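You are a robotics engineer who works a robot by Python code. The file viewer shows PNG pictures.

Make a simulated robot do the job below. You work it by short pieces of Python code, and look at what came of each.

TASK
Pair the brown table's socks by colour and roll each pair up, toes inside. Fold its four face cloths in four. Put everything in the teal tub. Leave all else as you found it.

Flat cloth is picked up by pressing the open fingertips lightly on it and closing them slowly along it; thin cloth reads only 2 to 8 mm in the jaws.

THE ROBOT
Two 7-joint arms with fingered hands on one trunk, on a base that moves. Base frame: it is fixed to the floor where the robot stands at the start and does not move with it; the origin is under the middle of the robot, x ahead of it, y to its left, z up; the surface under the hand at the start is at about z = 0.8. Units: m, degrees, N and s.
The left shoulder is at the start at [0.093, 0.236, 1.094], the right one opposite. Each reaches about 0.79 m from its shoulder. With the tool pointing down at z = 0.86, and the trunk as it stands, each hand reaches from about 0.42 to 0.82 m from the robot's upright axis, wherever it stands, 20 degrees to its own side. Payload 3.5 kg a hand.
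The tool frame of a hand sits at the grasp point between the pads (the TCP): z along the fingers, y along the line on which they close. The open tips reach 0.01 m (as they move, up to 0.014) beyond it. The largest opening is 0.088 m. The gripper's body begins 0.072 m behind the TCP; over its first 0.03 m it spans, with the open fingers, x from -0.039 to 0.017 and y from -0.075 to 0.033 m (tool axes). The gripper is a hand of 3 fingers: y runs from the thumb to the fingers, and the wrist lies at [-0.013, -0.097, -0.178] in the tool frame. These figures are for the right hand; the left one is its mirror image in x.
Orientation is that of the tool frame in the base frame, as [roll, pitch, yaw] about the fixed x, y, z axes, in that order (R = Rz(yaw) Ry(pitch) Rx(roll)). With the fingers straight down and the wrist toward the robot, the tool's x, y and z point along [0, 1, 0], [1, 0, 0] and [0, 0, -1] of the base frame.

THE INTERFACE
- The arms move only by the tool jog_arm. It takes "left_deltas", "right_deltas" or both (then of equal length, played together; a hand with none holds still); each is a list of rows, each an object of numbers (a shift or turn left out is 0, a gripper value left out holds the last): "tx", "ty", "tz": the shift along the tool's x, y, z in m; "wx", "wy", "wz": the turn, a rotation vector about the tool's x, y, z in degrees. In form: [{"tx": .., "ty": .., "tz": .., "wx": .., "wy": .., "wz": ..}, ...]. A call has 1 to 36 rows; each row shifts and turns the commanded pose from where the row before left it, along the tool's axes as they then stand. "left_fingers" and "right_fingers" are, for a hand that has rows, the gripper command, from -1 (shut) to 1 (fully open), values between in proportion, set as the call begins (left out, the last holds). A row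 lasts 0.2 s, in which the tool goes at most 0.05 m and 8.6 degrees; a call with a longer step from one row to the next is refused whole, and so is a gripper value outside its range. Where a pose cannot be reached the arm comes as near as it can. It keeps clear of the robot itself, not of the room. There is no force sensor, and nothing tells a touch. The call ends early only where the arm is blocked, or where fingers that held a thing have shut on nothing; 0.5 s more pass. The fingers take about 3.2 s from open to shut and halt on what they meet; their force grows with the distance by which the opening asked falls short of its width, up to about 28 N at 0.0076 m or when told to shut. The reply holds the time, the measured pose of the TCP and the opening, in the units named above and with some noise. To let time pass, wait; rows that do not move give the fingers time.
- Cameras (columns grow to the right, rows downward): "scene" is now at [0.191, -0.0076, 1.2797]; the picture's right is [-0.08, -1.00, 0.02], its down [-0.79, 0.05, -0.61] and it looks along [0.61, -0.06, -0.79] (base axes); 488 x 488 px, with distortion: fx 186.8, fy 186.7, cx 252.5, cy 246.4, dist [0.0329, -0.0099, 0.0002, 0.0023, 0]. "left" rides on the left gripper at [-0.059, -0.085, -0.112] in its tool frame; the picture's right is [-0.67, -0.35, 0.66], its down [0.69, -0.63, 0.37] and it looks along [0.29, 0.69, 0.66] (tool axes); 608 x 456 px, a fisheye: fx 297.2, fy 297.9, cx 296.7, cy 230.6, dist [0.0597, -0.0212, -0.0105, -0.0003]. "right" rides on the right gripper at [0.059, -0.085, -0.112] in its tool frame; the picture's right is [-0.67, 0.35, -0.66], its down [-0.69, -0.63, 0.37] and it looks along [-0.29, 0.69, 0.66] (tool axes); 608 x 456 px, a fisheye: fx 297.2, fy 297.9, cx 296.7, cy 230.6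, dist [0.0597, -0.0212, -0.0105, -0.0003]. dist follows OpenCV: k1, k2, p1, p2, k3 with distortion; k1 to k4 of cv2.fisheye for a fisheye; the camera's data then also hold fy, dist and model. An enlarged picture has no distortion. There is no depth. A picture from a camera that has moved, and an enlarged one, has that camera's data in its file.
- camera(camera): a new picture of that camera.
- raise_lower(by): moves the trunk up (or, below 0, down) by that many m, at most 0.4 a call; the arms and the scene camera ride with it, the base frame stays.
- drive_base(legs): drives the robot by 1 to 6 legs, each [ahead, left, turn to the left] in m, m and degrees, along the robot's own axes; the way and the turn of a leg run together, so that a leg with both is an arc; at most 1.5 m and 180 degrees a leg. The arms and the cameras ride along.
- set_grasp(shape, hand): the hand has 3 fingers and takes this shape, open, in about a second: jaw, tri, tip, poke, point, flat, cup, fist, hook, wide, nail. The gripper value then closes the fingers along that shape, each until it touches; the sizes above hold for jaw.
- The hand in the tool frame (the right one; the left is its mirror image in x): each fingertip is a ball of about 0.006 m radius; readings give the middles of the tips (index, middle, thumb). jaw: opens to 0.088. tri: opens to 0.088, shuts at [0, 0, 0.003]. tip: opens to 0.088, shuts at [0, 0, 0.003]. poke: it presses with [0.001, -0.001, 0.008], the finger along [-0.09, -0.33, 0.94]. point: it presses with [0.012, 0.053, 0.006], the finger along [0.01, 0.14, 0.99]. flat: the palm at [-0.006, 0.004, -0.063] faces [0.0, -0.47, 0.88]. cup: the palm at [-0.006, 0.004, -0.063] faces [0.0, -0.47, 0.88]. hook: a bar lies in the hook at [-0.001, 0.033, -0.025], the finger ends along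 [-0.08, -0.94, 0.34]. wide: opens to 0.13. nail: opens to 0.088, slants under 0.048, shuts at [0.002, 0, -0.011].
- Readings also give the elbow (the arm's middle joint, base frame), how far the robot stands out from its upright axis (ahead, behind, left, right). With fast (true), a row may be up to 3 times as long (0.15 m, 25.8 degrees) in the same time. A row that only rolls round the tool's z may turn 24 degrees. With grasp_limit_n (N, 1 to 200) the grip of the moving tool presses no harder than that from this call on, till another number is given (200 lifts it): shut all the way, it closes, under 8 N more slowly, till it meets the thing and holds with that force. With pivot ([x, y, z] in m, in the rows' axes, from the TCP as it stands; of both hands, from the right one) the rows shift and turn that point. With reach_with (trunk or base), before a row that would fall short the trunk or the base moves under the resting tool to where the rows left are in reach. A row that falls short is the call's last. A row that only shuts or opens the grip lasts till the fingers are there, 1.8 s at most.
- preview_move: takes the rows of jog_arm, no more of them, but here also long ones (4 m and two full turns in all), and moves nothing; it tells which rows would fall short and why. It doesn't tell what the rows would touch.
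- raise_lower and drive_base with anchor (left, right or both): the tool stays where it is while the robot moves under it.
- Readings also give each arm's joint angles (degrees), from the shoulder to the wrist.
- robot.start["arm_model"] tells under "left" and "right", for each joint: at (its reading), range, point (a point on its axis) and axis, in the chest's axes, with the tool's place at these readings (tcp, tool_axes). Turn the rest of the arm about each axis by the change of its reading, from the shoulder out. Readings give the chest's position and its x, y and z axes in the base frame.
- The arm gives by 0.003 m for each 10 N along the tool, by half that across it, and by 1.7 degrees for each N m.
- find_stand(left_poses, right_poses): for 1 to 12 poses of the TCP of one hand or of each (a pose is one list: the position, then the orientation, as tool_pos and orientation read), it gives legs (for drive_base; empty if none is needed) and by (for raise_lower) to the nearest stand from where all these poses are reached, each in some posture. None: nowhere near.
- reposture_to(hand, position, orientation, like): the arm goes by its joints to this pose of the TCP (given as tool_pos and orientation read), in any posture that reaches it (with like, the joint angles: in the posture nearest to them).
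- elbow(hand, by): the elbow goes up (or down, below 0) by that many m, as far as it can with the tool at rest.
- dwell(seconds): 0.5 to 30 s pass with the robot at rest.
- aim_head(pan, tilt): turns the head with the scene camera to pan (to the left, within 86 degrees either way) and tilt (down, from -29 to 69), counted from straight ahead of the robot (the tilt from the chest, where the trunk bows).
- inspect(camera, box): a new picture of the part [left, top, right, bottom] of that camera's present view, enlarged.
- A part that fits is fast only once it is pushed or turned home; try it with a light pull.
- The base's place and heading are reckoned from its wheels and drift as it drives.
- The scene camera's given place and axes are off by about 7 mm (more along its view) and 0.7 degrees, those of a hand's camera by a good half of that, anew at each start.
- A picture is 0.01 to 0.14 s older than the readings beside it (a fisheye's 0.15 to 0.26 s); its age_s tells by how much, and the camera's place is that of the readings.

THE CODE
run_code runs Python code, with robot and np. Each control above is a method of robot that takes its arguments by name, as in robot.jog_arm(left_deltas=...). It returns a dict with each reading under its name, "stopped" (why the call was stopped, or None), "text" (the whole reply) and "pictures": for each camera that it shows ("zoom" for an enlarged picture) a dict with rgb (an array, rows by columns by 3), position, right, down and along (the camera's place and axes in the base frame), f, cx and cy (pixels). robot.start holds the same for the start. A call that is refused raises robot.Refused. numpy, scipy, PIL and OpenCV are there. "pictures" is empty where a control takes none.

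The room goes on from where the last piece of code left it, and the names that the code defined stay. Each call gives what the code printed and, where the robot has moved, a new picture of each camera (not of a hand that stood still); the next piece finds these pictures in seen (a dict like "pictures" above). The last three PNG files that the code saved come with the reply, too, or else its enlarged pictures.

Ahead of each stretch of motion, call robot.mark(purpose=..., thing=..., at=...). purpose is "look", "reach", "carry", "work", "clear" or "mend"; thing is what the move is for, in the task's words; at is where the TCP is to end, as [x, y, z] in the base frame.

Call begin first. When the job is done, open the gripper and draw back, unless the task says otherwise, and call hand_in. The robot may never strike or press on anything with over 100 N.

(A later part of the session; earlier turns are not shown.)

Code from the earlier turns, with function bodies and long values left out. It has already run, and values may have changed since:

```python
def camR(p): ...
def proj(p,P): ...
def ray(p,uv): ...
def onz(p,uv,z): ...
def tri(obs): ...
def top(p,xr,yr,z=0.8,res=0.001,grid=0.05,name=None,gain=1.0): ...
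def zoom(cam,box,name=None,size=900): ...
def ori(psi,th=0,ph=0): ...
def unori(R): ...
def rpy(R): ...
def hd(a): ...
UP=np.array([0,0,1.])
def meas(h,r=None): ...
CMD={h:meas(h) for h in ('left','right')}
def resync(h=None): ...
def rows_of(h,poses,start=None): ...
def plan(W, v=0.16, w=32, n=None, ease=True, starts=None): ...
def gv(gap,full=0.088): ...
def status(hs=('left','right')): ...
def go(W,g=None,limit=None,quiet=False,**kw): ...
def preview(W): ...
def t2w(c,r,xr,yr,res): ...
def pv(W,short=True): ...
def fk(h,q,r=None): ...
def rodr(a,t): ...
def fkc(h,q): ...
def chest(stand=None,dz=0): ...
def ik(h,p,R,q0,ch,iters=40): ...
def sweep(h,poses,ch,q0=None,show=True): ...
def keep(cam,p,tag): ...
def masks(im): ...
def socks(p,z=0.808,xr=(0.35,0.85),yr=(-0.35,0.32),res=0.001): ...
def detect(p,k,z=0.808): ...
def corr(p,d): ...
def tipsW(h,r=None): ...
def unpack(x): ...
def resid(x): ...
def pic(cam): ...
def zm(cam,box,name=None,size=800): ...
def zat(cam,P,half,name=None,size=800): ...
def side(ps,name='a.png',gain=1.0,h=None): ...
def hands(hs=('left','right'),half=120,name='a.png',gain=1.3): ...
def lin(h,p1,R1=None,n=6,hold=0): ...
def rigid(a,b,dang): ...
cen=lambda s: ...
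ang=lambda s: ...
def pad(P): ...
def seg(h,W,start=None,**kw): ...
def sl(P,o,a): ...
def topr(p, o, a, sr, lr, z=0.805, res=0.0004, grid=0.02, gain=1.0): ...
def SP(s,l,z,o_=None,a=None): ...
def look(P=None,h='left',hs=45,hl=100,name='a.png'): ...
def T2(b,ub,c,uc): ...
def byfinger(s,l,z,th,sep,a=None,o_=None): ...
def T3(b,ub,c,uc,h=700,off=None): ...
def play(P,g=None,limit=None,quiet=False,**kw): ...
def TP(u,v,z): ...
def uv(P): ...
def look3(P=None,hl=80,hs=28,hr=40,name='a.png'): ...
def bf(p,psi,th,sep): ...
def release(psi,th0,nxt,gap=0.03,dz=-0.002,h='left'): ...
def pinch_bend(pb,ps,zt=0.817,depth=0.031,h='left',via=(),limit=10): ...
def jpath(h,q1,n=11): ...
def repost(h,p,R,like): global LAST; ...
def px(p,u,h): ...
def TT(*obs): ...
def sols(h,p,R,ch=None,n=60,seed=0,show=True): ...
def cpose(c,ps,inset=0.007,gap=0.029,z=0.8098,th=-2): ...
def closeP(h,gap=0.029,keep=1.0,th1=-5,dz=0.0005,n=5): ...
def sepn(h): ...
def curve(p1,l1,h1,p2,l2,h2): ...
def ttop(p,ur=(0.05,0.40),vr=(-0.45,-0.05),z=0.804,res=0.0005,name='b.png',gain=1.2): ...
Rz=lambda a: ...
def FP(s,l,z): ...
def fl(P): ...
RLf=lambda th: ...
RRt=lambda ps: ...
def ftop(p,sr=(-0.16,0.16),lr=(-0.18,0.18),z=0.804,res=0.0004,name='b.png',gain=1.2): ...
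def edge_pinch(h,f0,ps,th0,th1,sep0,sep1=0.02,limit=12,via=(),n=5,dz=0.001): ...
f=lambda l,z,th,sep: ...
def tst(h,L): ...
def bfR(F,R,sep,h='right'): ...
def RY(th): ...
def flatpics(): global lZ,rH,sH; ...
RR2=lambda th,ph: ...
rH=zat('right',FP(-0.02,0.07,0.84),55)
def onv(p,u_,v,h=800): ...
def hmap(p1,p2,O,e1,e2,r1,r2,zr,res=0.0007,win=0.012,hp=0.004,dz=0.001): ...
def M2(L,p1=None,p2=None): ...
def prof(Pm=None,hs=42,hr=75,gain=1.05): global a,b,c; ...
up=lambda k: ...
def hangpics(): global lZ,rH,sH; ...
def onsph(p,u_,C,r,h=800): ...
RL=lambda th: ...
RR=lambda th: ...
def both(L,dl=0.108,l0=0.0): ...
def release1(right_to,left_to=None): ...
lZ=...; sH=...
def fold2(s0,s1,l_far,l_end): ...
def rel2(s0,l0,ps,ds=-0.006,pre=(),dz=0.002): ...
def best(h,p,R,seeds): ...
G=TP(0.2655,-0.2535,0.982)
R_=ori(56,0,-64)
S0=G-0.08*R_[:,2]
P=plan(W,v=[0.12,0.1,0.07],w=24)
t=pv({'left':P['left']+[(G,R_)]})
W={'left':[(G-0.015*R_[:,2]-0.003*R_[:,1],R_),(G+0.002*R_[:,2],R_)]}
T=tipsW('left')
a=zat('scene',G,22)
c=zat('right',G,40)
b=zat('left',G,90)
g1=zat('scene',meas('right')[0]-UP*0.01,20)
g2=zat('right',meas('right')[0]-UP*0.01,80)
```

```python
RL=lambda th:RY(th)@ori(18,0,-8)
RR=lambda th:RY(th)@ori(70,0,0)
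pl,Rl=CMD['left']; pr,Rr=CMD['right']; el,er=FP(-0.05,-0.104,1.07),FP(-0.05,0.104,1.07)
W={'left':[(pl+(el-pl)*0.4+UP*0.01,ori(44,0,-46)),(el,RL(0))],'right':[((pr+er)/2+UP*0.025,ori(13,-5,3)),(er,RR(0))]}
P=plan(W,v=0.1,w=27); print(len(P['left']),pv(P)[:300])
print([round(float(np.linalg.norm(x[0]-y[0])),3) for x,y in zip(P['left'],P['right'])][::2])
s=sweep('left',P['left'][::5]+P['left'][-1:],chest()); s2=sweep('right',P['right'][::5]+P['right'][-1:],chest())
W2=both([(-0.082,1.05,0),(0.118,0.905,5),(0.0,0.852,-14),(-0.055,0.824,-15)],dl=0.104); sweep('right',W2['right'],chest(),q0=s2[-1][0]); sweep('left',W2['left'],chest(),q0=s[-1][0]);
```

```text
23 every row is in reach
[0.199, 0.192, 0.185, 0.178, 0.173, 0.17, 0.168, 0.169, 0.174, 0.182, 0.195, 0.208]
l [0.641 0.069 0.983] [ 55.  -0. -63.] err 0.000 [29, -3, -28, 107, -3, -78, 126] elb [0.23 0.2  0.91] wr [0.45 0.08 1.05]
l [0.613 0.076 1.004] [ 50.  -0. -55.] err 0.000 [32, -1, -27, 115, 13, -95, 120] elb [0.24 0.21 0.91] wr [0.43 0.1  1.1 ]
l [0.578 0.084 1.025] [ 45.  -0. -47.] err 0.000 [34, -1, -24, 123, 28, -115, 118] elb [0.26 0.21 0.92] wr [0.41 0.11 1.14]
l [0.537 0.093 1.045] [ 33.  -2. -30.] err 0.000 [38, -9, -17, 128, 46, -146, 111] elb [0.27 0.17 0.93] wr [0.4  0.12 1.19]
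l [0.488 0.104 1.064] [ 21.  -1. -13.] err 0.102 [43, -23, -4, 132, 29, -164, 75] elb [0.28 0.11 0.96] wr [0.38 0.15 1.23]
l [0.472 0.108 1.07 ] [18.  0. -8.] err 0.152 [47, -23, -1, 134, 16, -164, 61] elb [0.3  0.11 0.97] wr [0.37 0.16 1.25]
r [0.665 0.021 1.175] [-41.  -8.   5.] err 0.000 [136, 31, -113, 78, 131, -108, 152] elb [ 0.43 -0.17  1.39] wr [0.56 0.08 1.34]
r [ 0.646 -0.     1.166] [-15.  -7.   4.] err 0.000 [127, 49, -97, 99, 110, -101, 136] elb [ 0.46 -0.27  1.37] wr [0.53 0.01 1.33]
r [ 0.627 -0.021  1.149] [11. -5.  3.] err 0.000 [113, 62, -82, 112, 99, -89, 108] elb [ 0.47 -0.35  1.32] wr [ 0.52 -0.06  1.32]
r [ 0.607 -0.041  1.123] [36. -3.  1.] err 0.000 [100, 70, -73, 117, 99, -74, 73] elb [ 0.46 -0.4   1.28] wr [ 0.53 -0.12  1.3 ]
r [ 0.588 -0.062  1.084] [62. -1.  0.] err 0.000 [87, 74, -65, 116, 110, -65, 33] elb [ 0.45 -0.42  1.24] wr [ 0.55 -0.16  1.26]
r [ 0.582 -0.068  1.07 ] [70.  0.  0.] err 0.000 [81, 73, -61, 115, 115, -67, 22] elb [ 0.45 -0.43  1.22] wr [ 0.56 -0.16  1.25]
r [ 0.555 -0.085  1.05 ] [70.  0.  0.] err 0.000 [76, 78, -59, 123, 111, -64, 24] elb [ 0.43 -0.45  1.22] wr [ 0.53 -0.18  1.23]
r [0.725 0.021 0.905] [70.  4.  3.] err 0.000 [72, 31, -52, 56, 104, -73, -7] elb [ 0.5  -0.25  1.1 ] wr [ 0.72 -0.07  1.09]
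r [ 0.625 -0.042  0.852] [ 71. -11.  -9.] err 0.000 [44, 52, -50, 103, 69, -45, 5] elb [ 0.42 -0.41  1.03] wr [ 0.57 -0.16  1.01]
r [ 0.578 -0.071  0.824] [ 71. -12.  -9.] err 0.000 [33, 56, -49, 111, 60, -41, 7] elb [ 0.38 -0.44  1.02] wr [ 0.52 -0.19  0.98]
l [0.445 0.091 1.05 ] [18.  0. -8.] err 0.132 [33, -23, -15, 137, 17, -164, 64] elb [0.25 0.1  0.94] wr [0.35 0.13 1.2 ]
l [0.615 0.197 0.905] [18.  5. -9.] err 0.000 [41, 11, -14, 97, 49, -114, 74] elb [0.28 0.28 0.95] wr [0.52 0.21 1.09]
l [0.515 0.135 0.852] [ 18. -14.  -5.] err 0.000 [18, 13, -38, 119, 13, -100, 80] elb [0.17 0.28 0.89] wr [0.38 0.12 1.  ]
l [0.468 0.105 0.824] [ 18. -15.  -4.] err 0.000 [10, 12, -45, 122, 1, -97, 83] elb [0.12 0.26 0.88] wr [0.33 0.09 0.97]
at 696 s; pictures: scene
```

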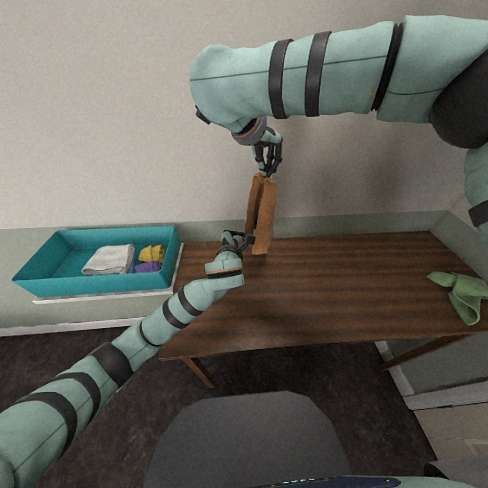

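```python
el,er=FP(-0.04,-0.104,1.07),FP(-0.04,0.104,1.07)
W={'left':[(pl+(el-pl)*0.45+UP*0.005,ori(30,0,-46)),(el,RL(0))],'right':[((pr+er)/2+UP*0.025,ori(13,-5,3)),(er,RR(0))]}
P=plan(W,v=0.1,w=27); t=pv(P); print(t[:200])
if t.startswith('every'):
    robot.mark(purpose='work',thing='orange face cloth',at=er.tolist())
    play(P,limit=12); print(sepn('left'),sepn('right'))
```

```text
every row is in reach
left pos [0.48   0.1135 1.0703] ypr [18.1 -0.1 -8.3] err mm [-0.6  0.1  0.3] deg 0.3 gap 0.0 tips [[-0.0018, 0.005, 0.0046], [0.011, 0.0018, 0.005], [0.0012, -0.0093, 0.0044]] elb [0.35, 0.394, 1.164] q [80, 45, -51, 134, 109, -138, 153]
right pos [ 0.5912 -0.063   1.0693] ypr [69.7  0.1  0. ] err mm [ 0.4 -0.  -0.7] deg 0.3 gap 0.0 tips [[0.0014, 0.0071, 0.0054], [-0.0095, -0.0018, 0.0019], [-0.0025, -0.005, 0.0032]] elb [0.459, -0.42, 1.198] q [75, 69, -52, 114, 113, -74, 25]
t 702.1 stopped None
wall 23 s
(array([14.6, 14.8]), 0.0) (array([12.9,  7.8]), 0.0)
at 702 s; pictures: scene, right, left
```

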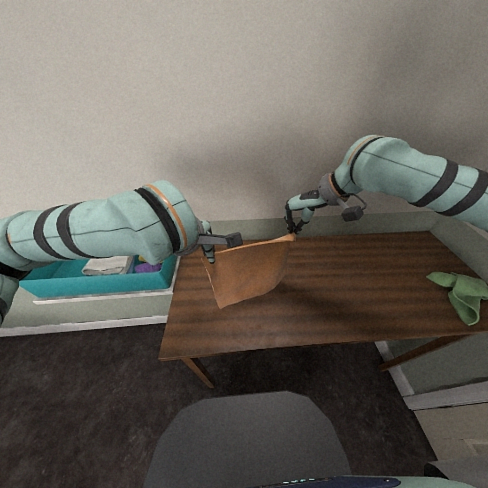

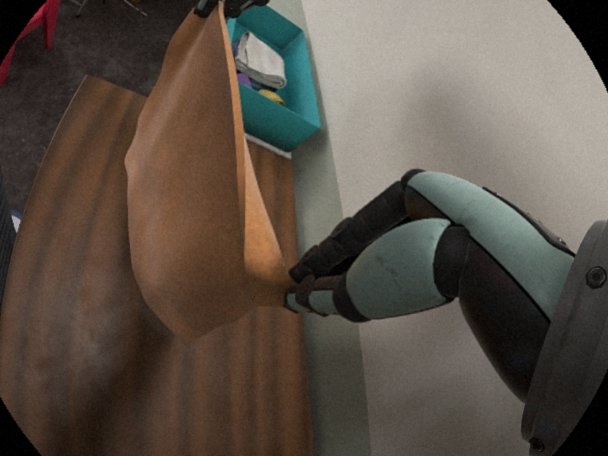

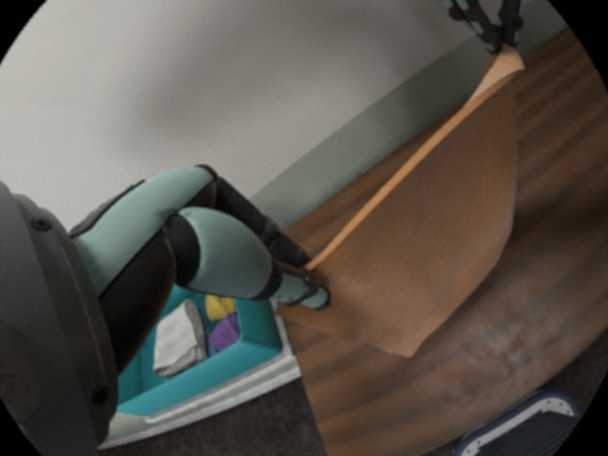

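```python
flatpics()
```

```text
at 704 s; pictures: a.png, b.png
```

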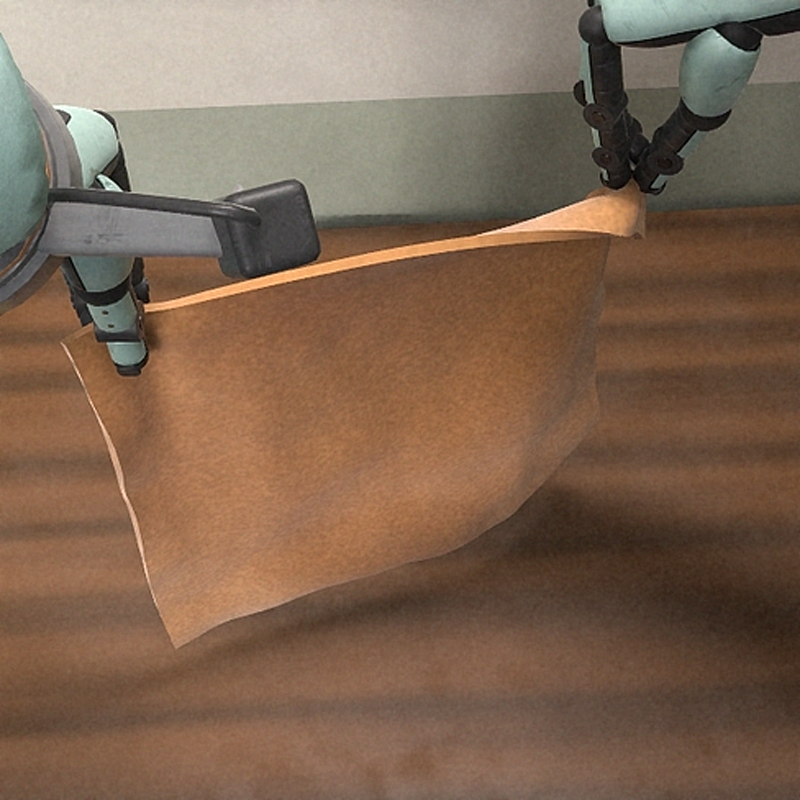

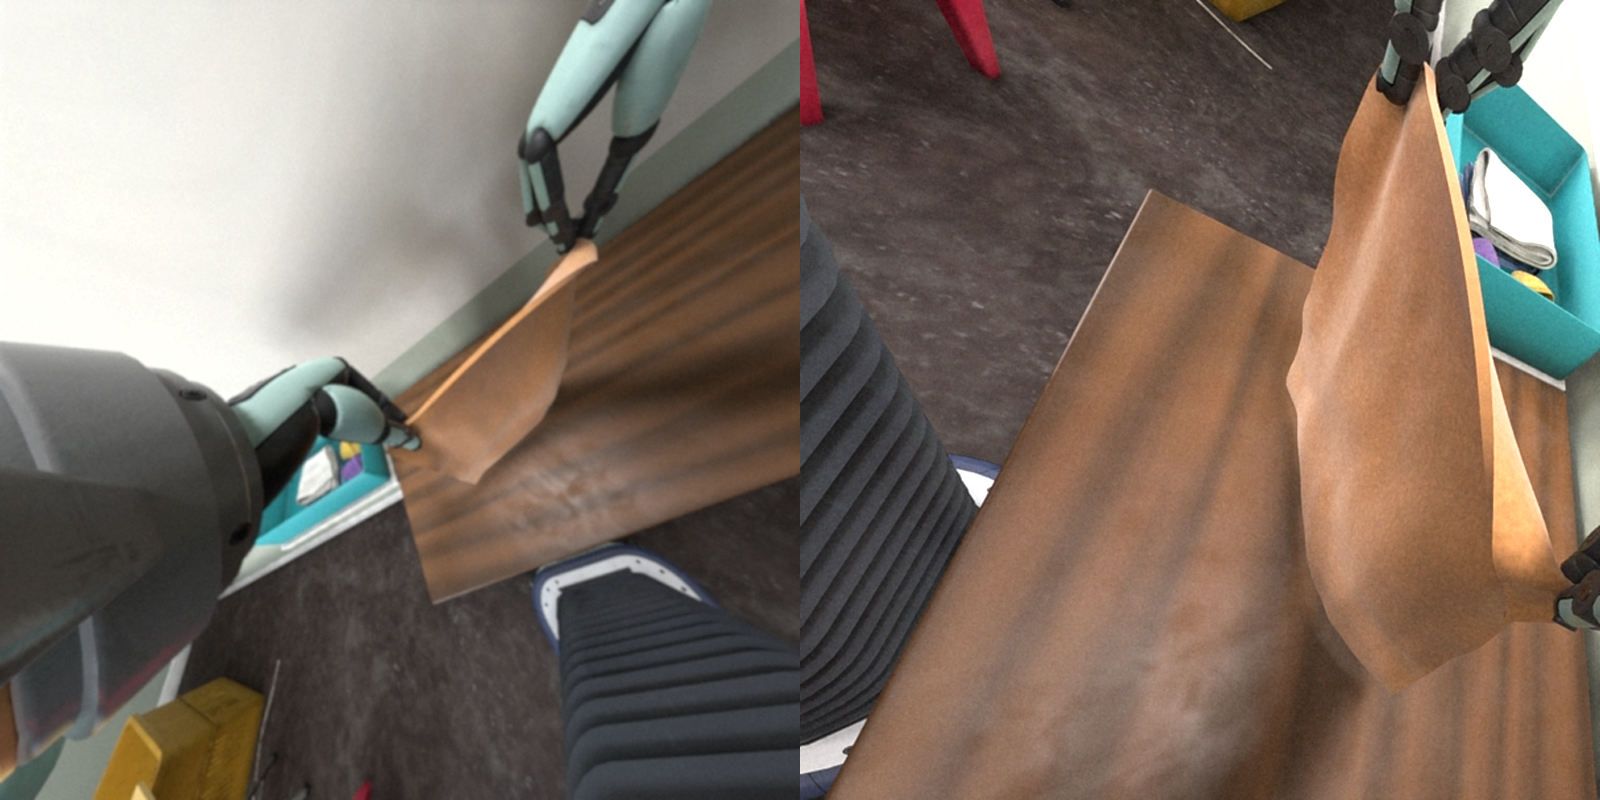

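```python
X,e=TT((sH,(598,408),800),(rH,(595,693),800)); print('br',fl(X),e)
X,e=TT((sH,(177,647),800),(lZ,(474,484),800)); print('bl',fl(X),e)
X,e=TT((sH,(641,237),800),(lZ,(597,260),800)); print('ear',fl(X),e)
E=curve(sH,[(560,465),(510,518),(440,556),(330,588)],800,rH,[(595,693),(555,655),(522,600),(505,520),(498,420),(488,382)],800); print(fl(E[:,:3]),E[:,3].round(4))
a=zat('scene',FP(-0.02,0.1,0.9),30); b=zat('right',FP(-0.02,0.1,0.9),70); side([a,b],'a.png',1.3,h=800)
g1=zat('scene',meas('left')[0],22); g2=zat('left',meas('left')[0],80); side([g1,g2],'b.png',1.15,h=700)
```

```text
br [[-0.0297  0.1256  0.8835]] 0.0009366333498855467
bl [[-0.0357 -0.1172  0.8227]] 0.001871228468776013
ear [[-0.0579  0.0987  1.0503]] 0.0007470884415074387
[[-0.0422  0.0969  0.8658]
 [-0.0105  0.094   0.7682]
 [-0.0367  0.0327  0.8075]
 [-0.0391 -0.0332  0.8255]] [0.0001 0.001  0.0001 0.0001]
at 704 s; pictures: a.png, b.png
```

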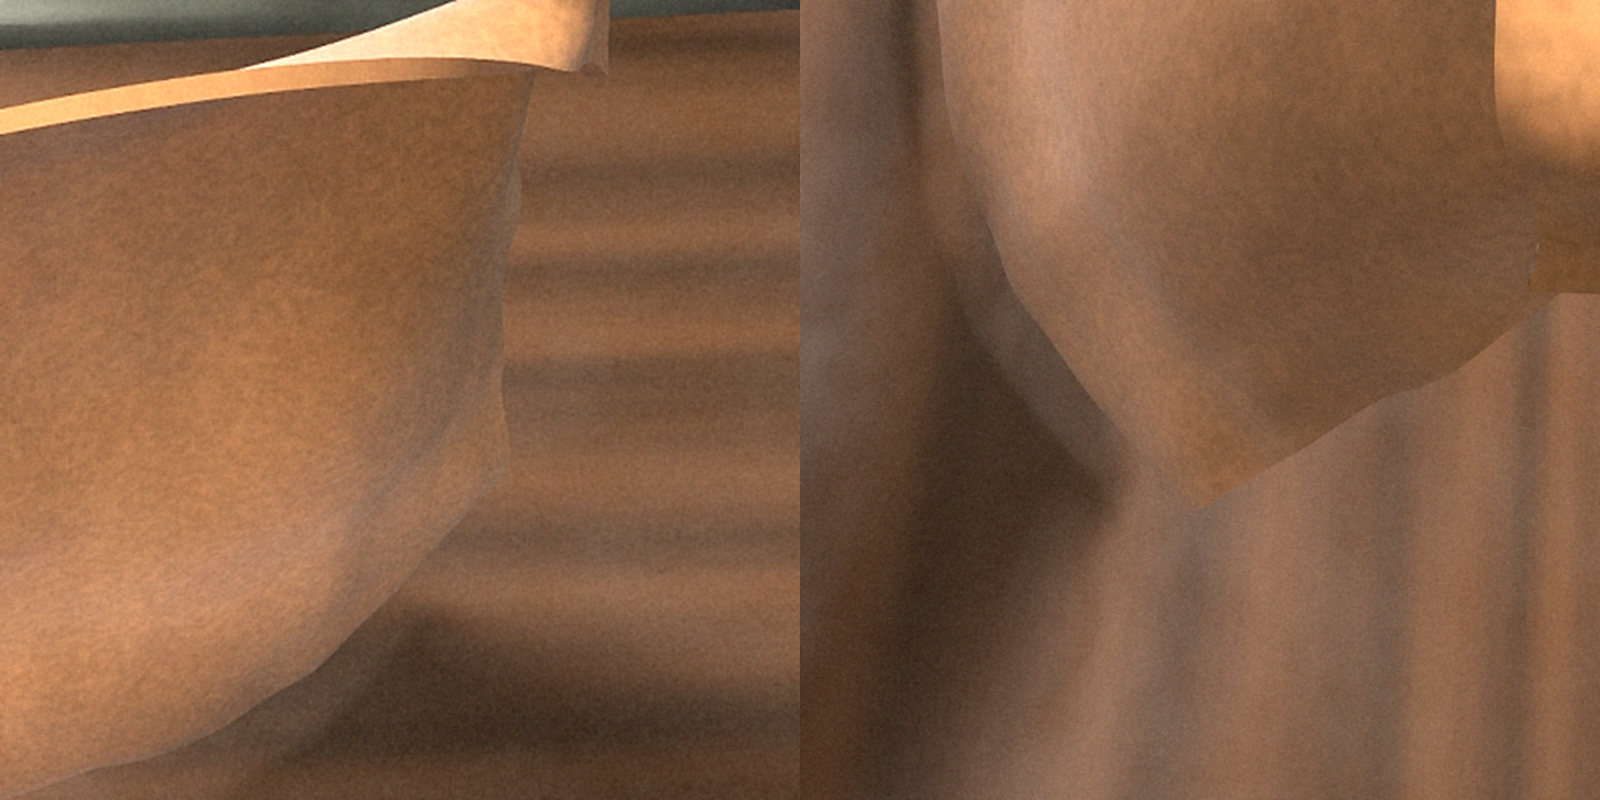

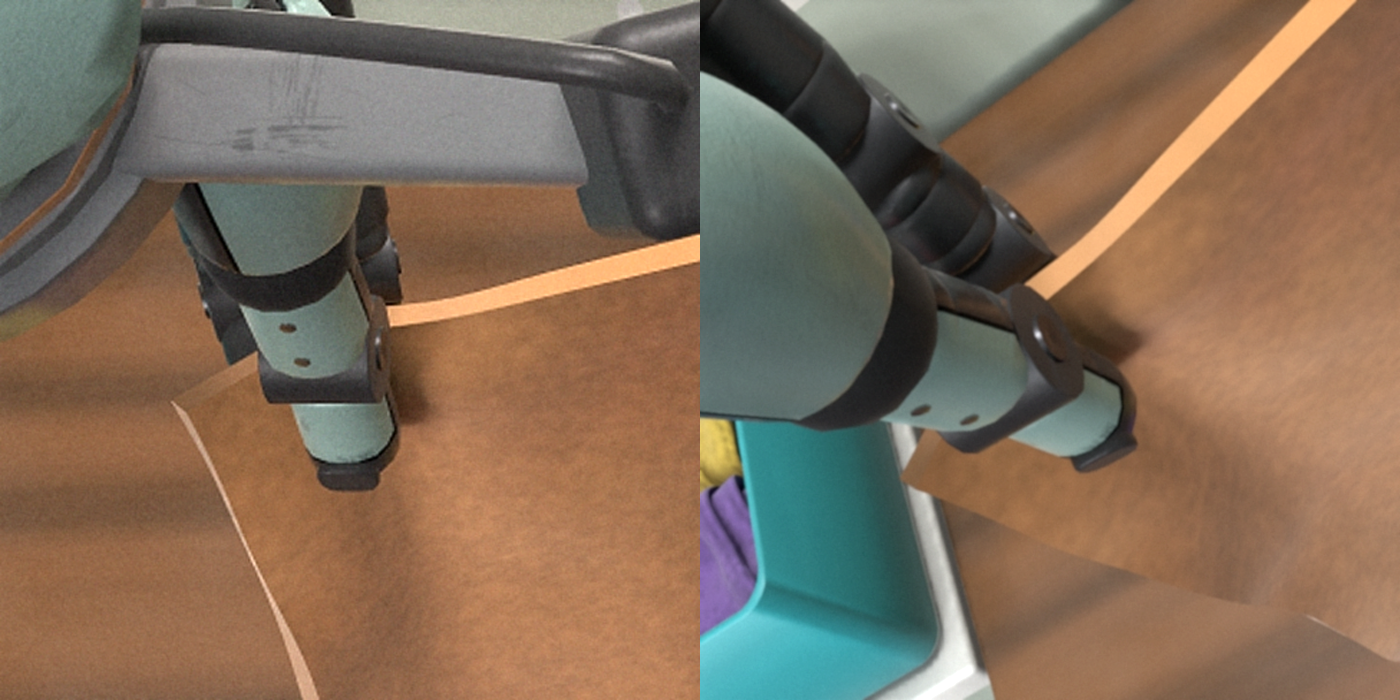

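```python
def both2(L,dl=0.105):
    return {'left':[(FP(s,l0-dl,z),RL(th)) for s,l0,z,th in L],'right':[(FP(s,l0+dl,z),RR(th)) for s,l0,z,th in L]}
W=both2([(-0.082,0.05,1.062,0),(-0.082,0.05,1.048,0),(-0.048,0.043,1.02,1),(-0.01,0.033,0.992,2),(0.04,0.022,0.98,3),(0.085,0.012,0.972,4)])
P=plan(W,v=[0.08,0.05,0.08,0.09,0.09,0.09]); t=pv(P); print(t[:300])
if t.startswith('every'):
    robot.mark(purpose='work',thing='orange face cloth',at=W['right'][-1][0].tolist())
    play(P,limit=12); print(sepn('left'),sepn('right'))
    sH=zat('scene',FP(0.02,0.02,0.85),60); rH=zat('right',FP(0.02,0.08,0.83),90); side([sH,rH],'a.png',1.25,h=800); ftop(sH,gain=1.4)
```

```text
every row is in reach
left pos [0.5921 0.1711 0.9725] ypr [18.   3.9 -9.1] err mm [-0.3  0.8  0.5] deg 0.2 gap 0.0 tips [[-0.0018, 0.005, 0.0046], [0.0113, 0.0011, 0.0046], [0.0012, -0.0093, 0.0044]] elb [0.323, 0.405, 1.093] q [65, 44, -50, 108, 78, -106, 110]
right pos [ 0.7032 -0.0072  0.971 ] ypr [70.1  3.3  2.6] err mm [-0.5  0.6 -1. ] deg 0.2 gap 0.0 tips [[0.0014, 0.0071, 0.0054], [-0.0095, -0.0018, 0.0019], [-0.0025, -0.005, 0.0032]] elb [0.503, -0.315, 1.138] q [75, 45, -57, 75, 110, -74, 4]
t 708.4 stopped None
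wall 15 s
(array([14.6, 14.5]), 0.0) (array([12.9,  7.8]), 0.0)
at 709 s; pictures: scene, right, left, a.png, b.png
```

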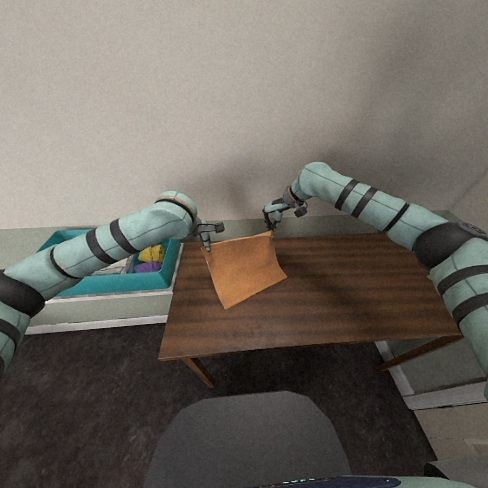

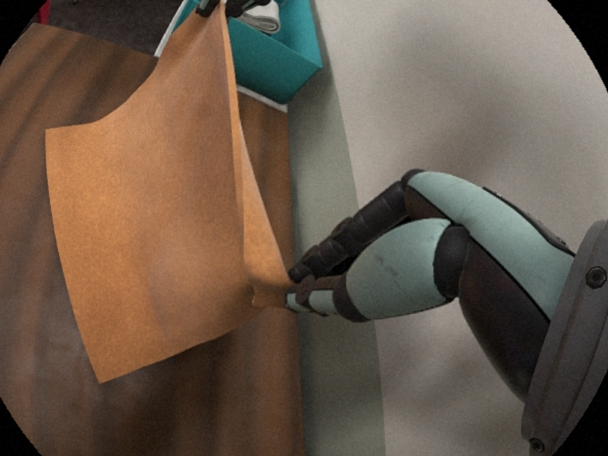

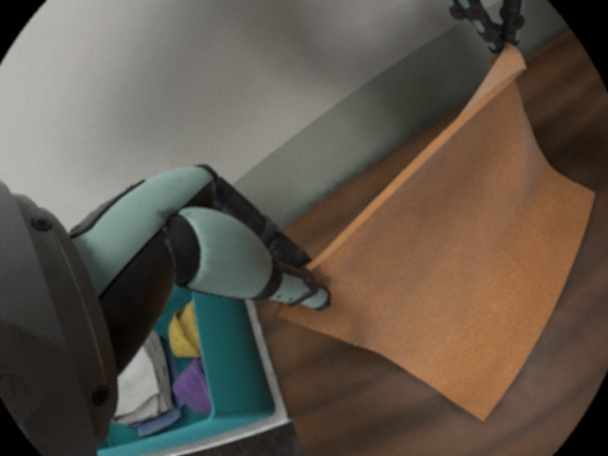

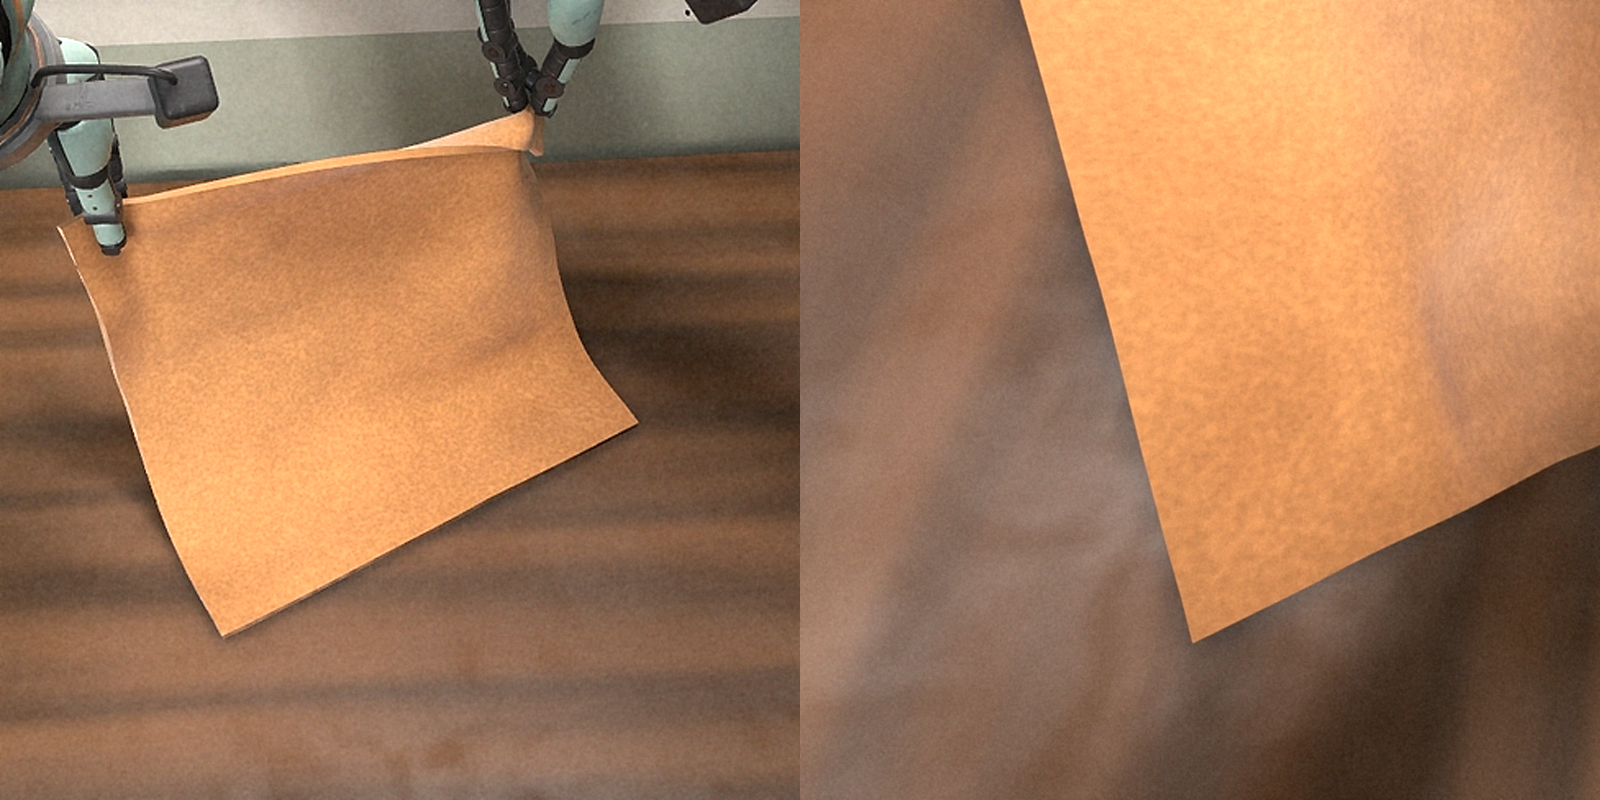

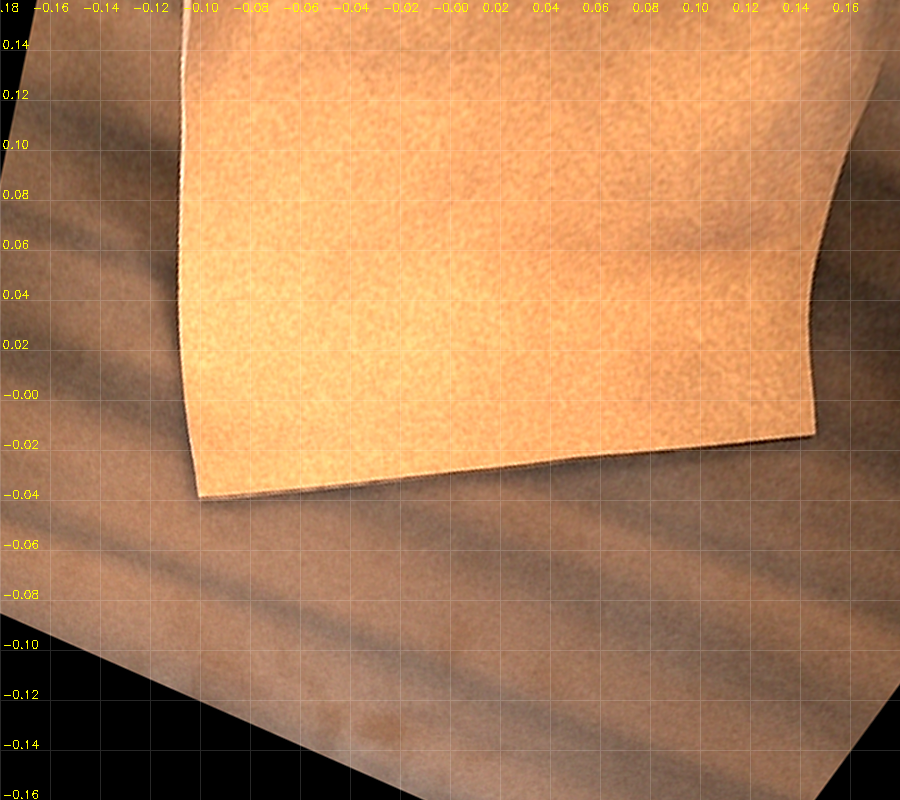

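```python
mid=FP(-0.0265,0.023,0); GM=-52.2; M=mid+0.07*hd(GM+90); print(uv(M),fl(CMD['left'][0]),fl(CMD['right'][0]))
RL=lambda th:RY(th)@ori(21,0,-8)
RR=lambda th:RY(th)@ori(74,0,0)
WL=[(FP(0.085,-0.104,0.935),RL(5)),(FP(0.108,-0.104,0.898),RL(4)),(FP(0.055,-0.104,0.876),RL(-4)),(FP(0.0,-0.104,0.853),RL(-14)),(FP(-0.050,-0.1035,0.831),RL(-22))]
WR=[(FP(0.070,0.105,0.937),RR(4)),(FP(0.100,0.105,0.900),RR(3)),(FP(0.052,0.105,0.880),RR(0)),(FP(0.0,0.105,0.860),RR(0)),(FP(-0.054,0.106,0.842),RR(0))]
P=plan({'left':WL,'right':WR},v=0.085,w=20); t=pv(P); print(t[:300])
if t.startswith('every'):
    robot.mark(purpose='work',thing='orange face cloth',at=FP(-0.046,0.106,0.82).tolist())
    play(P,limit=12); print(sepn('left'),sepn('right'))
    sH=zat('scene',FP(-0.02,0,0.82),55); hands(half=130,gain=1.2); ftop(sH,gain=1.3)
```

```text
[[ 0.236 -0.261]] [[ 0.0527 -0.1041  0.972 ]] [[0.0314 0.1048 0.972 ]]
every row is in reach
left pos [0.5112 0.106  0.8318] ypr [ 19.9 -20.9  -1.5] err mm [-0.5 -0.9  0.8] deg 0.2 gap 0.0 tips [[-0.0008, 0.0058, 0.0045], [0.0112, 0.0017, 0.0044], [0.0021, -0.0077, 0.0039]] elb [0.261, 0.34, 0.954] q [42, 27, -71, 115, 23, -118, 127]
right pos [ 0.6368 -0.0613  0.8413] ypr [73.9  0.1  0.1] err mm [-0.1 -0.2 -0.7] deg 0.2 gap 0.0 tips [[0.0014, 0.0071, 0.0054], [-0.0095, -0.0018, 0.0019], [-0.0025, -0.005, 0.0032]] elb [0.453, -0.388, 1.069] q [54, 52, -58, 92, 95, -55, -5]
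t 712.7 stopped None
wall 15 s
(array([13.8, 13.1]), 0.0) (array([12.9,  7.8]), 0.0)
at 713 s; pictures: scene, right, left, a.png, b.png
```

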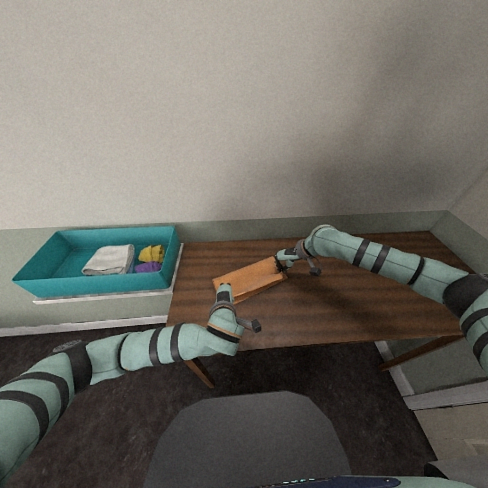

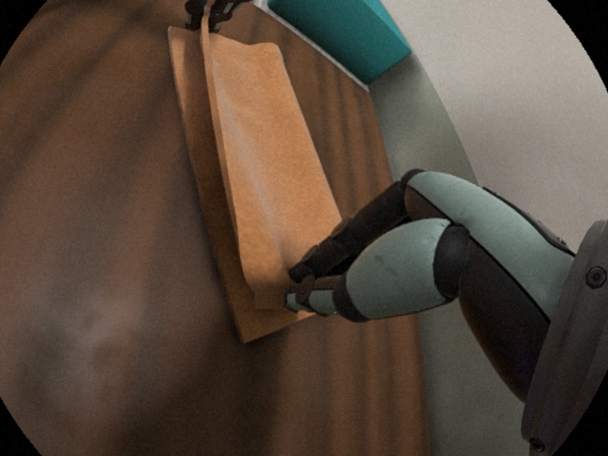

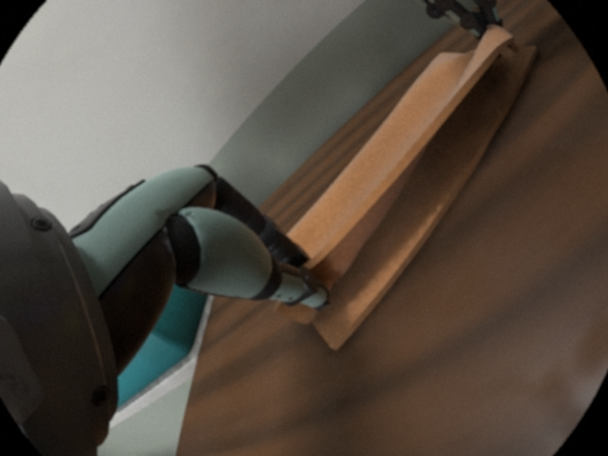

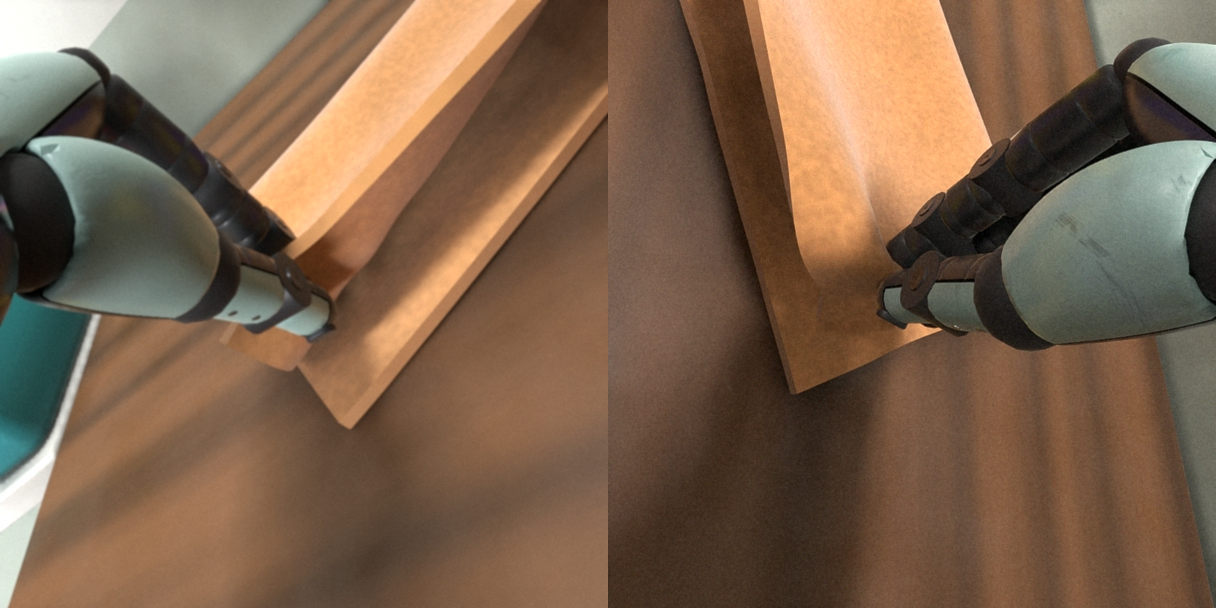

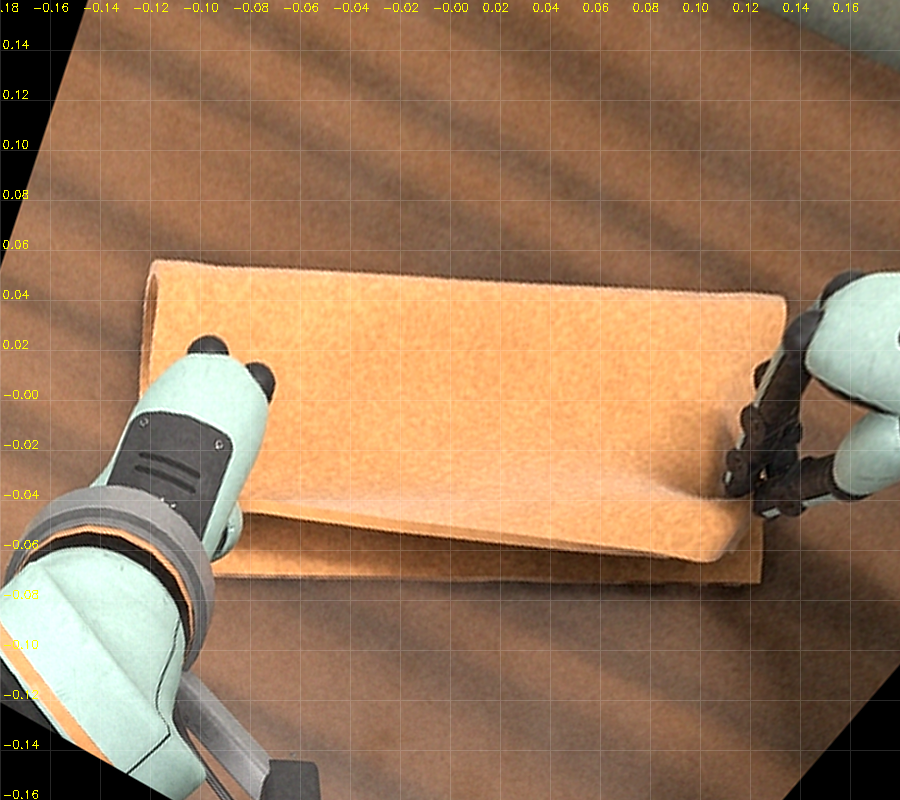

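```python
Pm=FP(-0.065,0.105,0.825)
a=zat('scene',Pm,14); b=zat('left',Pm,35); c=zat('right',Pm,60); side([a,b],'a.png',1.35,h=800); side([c],'b.png',1.6,h=800)
```

```text
at 713 s; pictures: a.png, b.png
```

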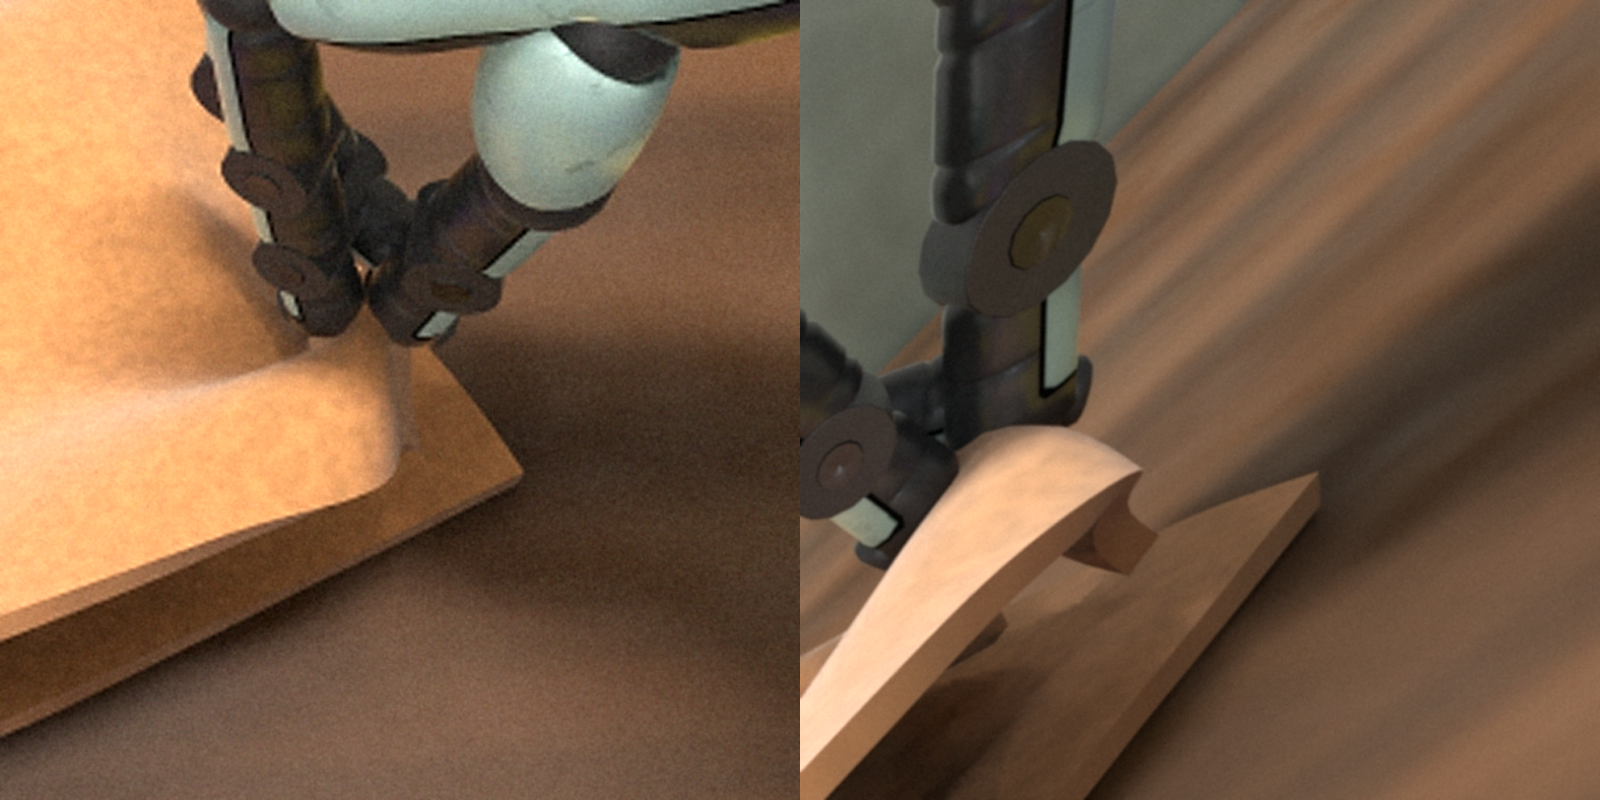

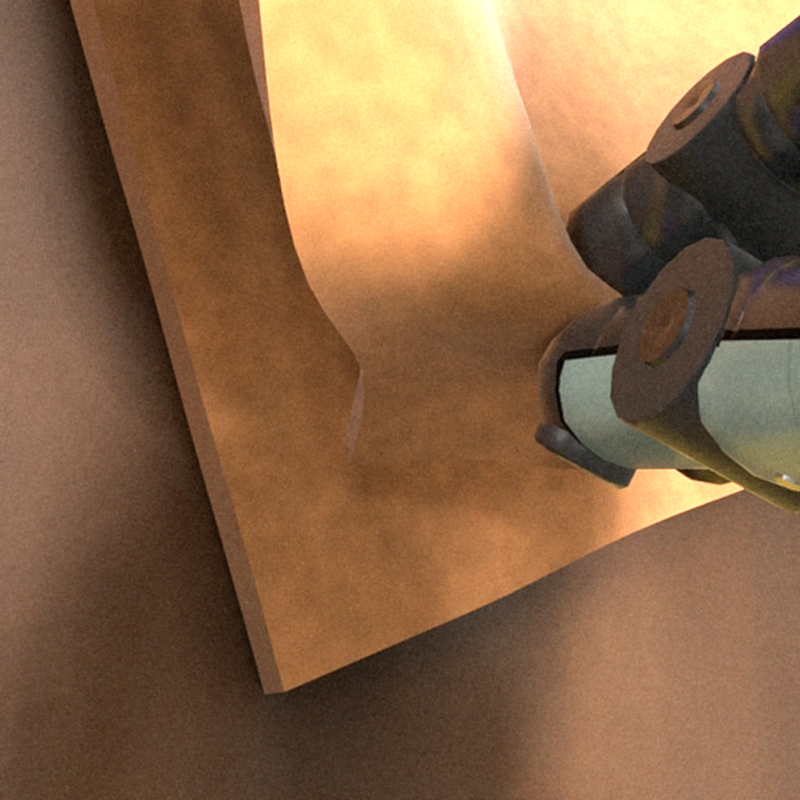

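```python
WL=[(FP(-0.051,-0.1035,0.828),RL(-23)),(FP(-0.051,-0.1035,0.824),RL(-23))]
WR=[(FP(-0.054,0.108,0.836),ori(80,15)),(FP(-0.047,0.104,0.8225),ori(80,12))]
P=plan({'left':WL,'right':WR},v=0.03,w=18); t=pv(P); print(t[:300])
if t.startswith('every'):
    play(P,limit=12); print(sepn('left'),sepn('right'))
    a=zat('scene',Pm,14); b=zat('left',Pm,35); side([a,b],'a.png',1.35,h=800)
```

```text
every row is in reach
left pos [0.51   0.1062 0.8244] ypr [ 19.8 -21.9  -1.1] err mm [-0.9 -0.1  0.4] deg 0.2 gap 0.0 tips [[-0.0008, 0.0058, 0.0045], [0.0112, 0.0017, 0.0044], [0.0021, -0.0077, 0.0039]] elb [0.259, 0.339, 0.952] q [41, 27, -72, 114, 20, -117, 128]
right pos [ 0.6406 -0.0556  0.822 ] ypr [79.9 12.4  0.1] err mm [-0.6 -0.4 -0.5] deg 0.4 gap 0.0 tips [[0.0014, 0.0071, 0.0054], [-0.0095, -0.0018, 0.0019], [-0.0019, -0.0044, 0.0025]] elb [0.477, -0.343, 1.075] q [61, 45, -64, 82, 99, -68, -5]
t 715.0 stopped None
wall 9 s
(array([13.8, 13.1]), 0.0) (array([12.3,  8.1]), 0.0)
at 715 s; pictures: scene, right, left, a.png
```

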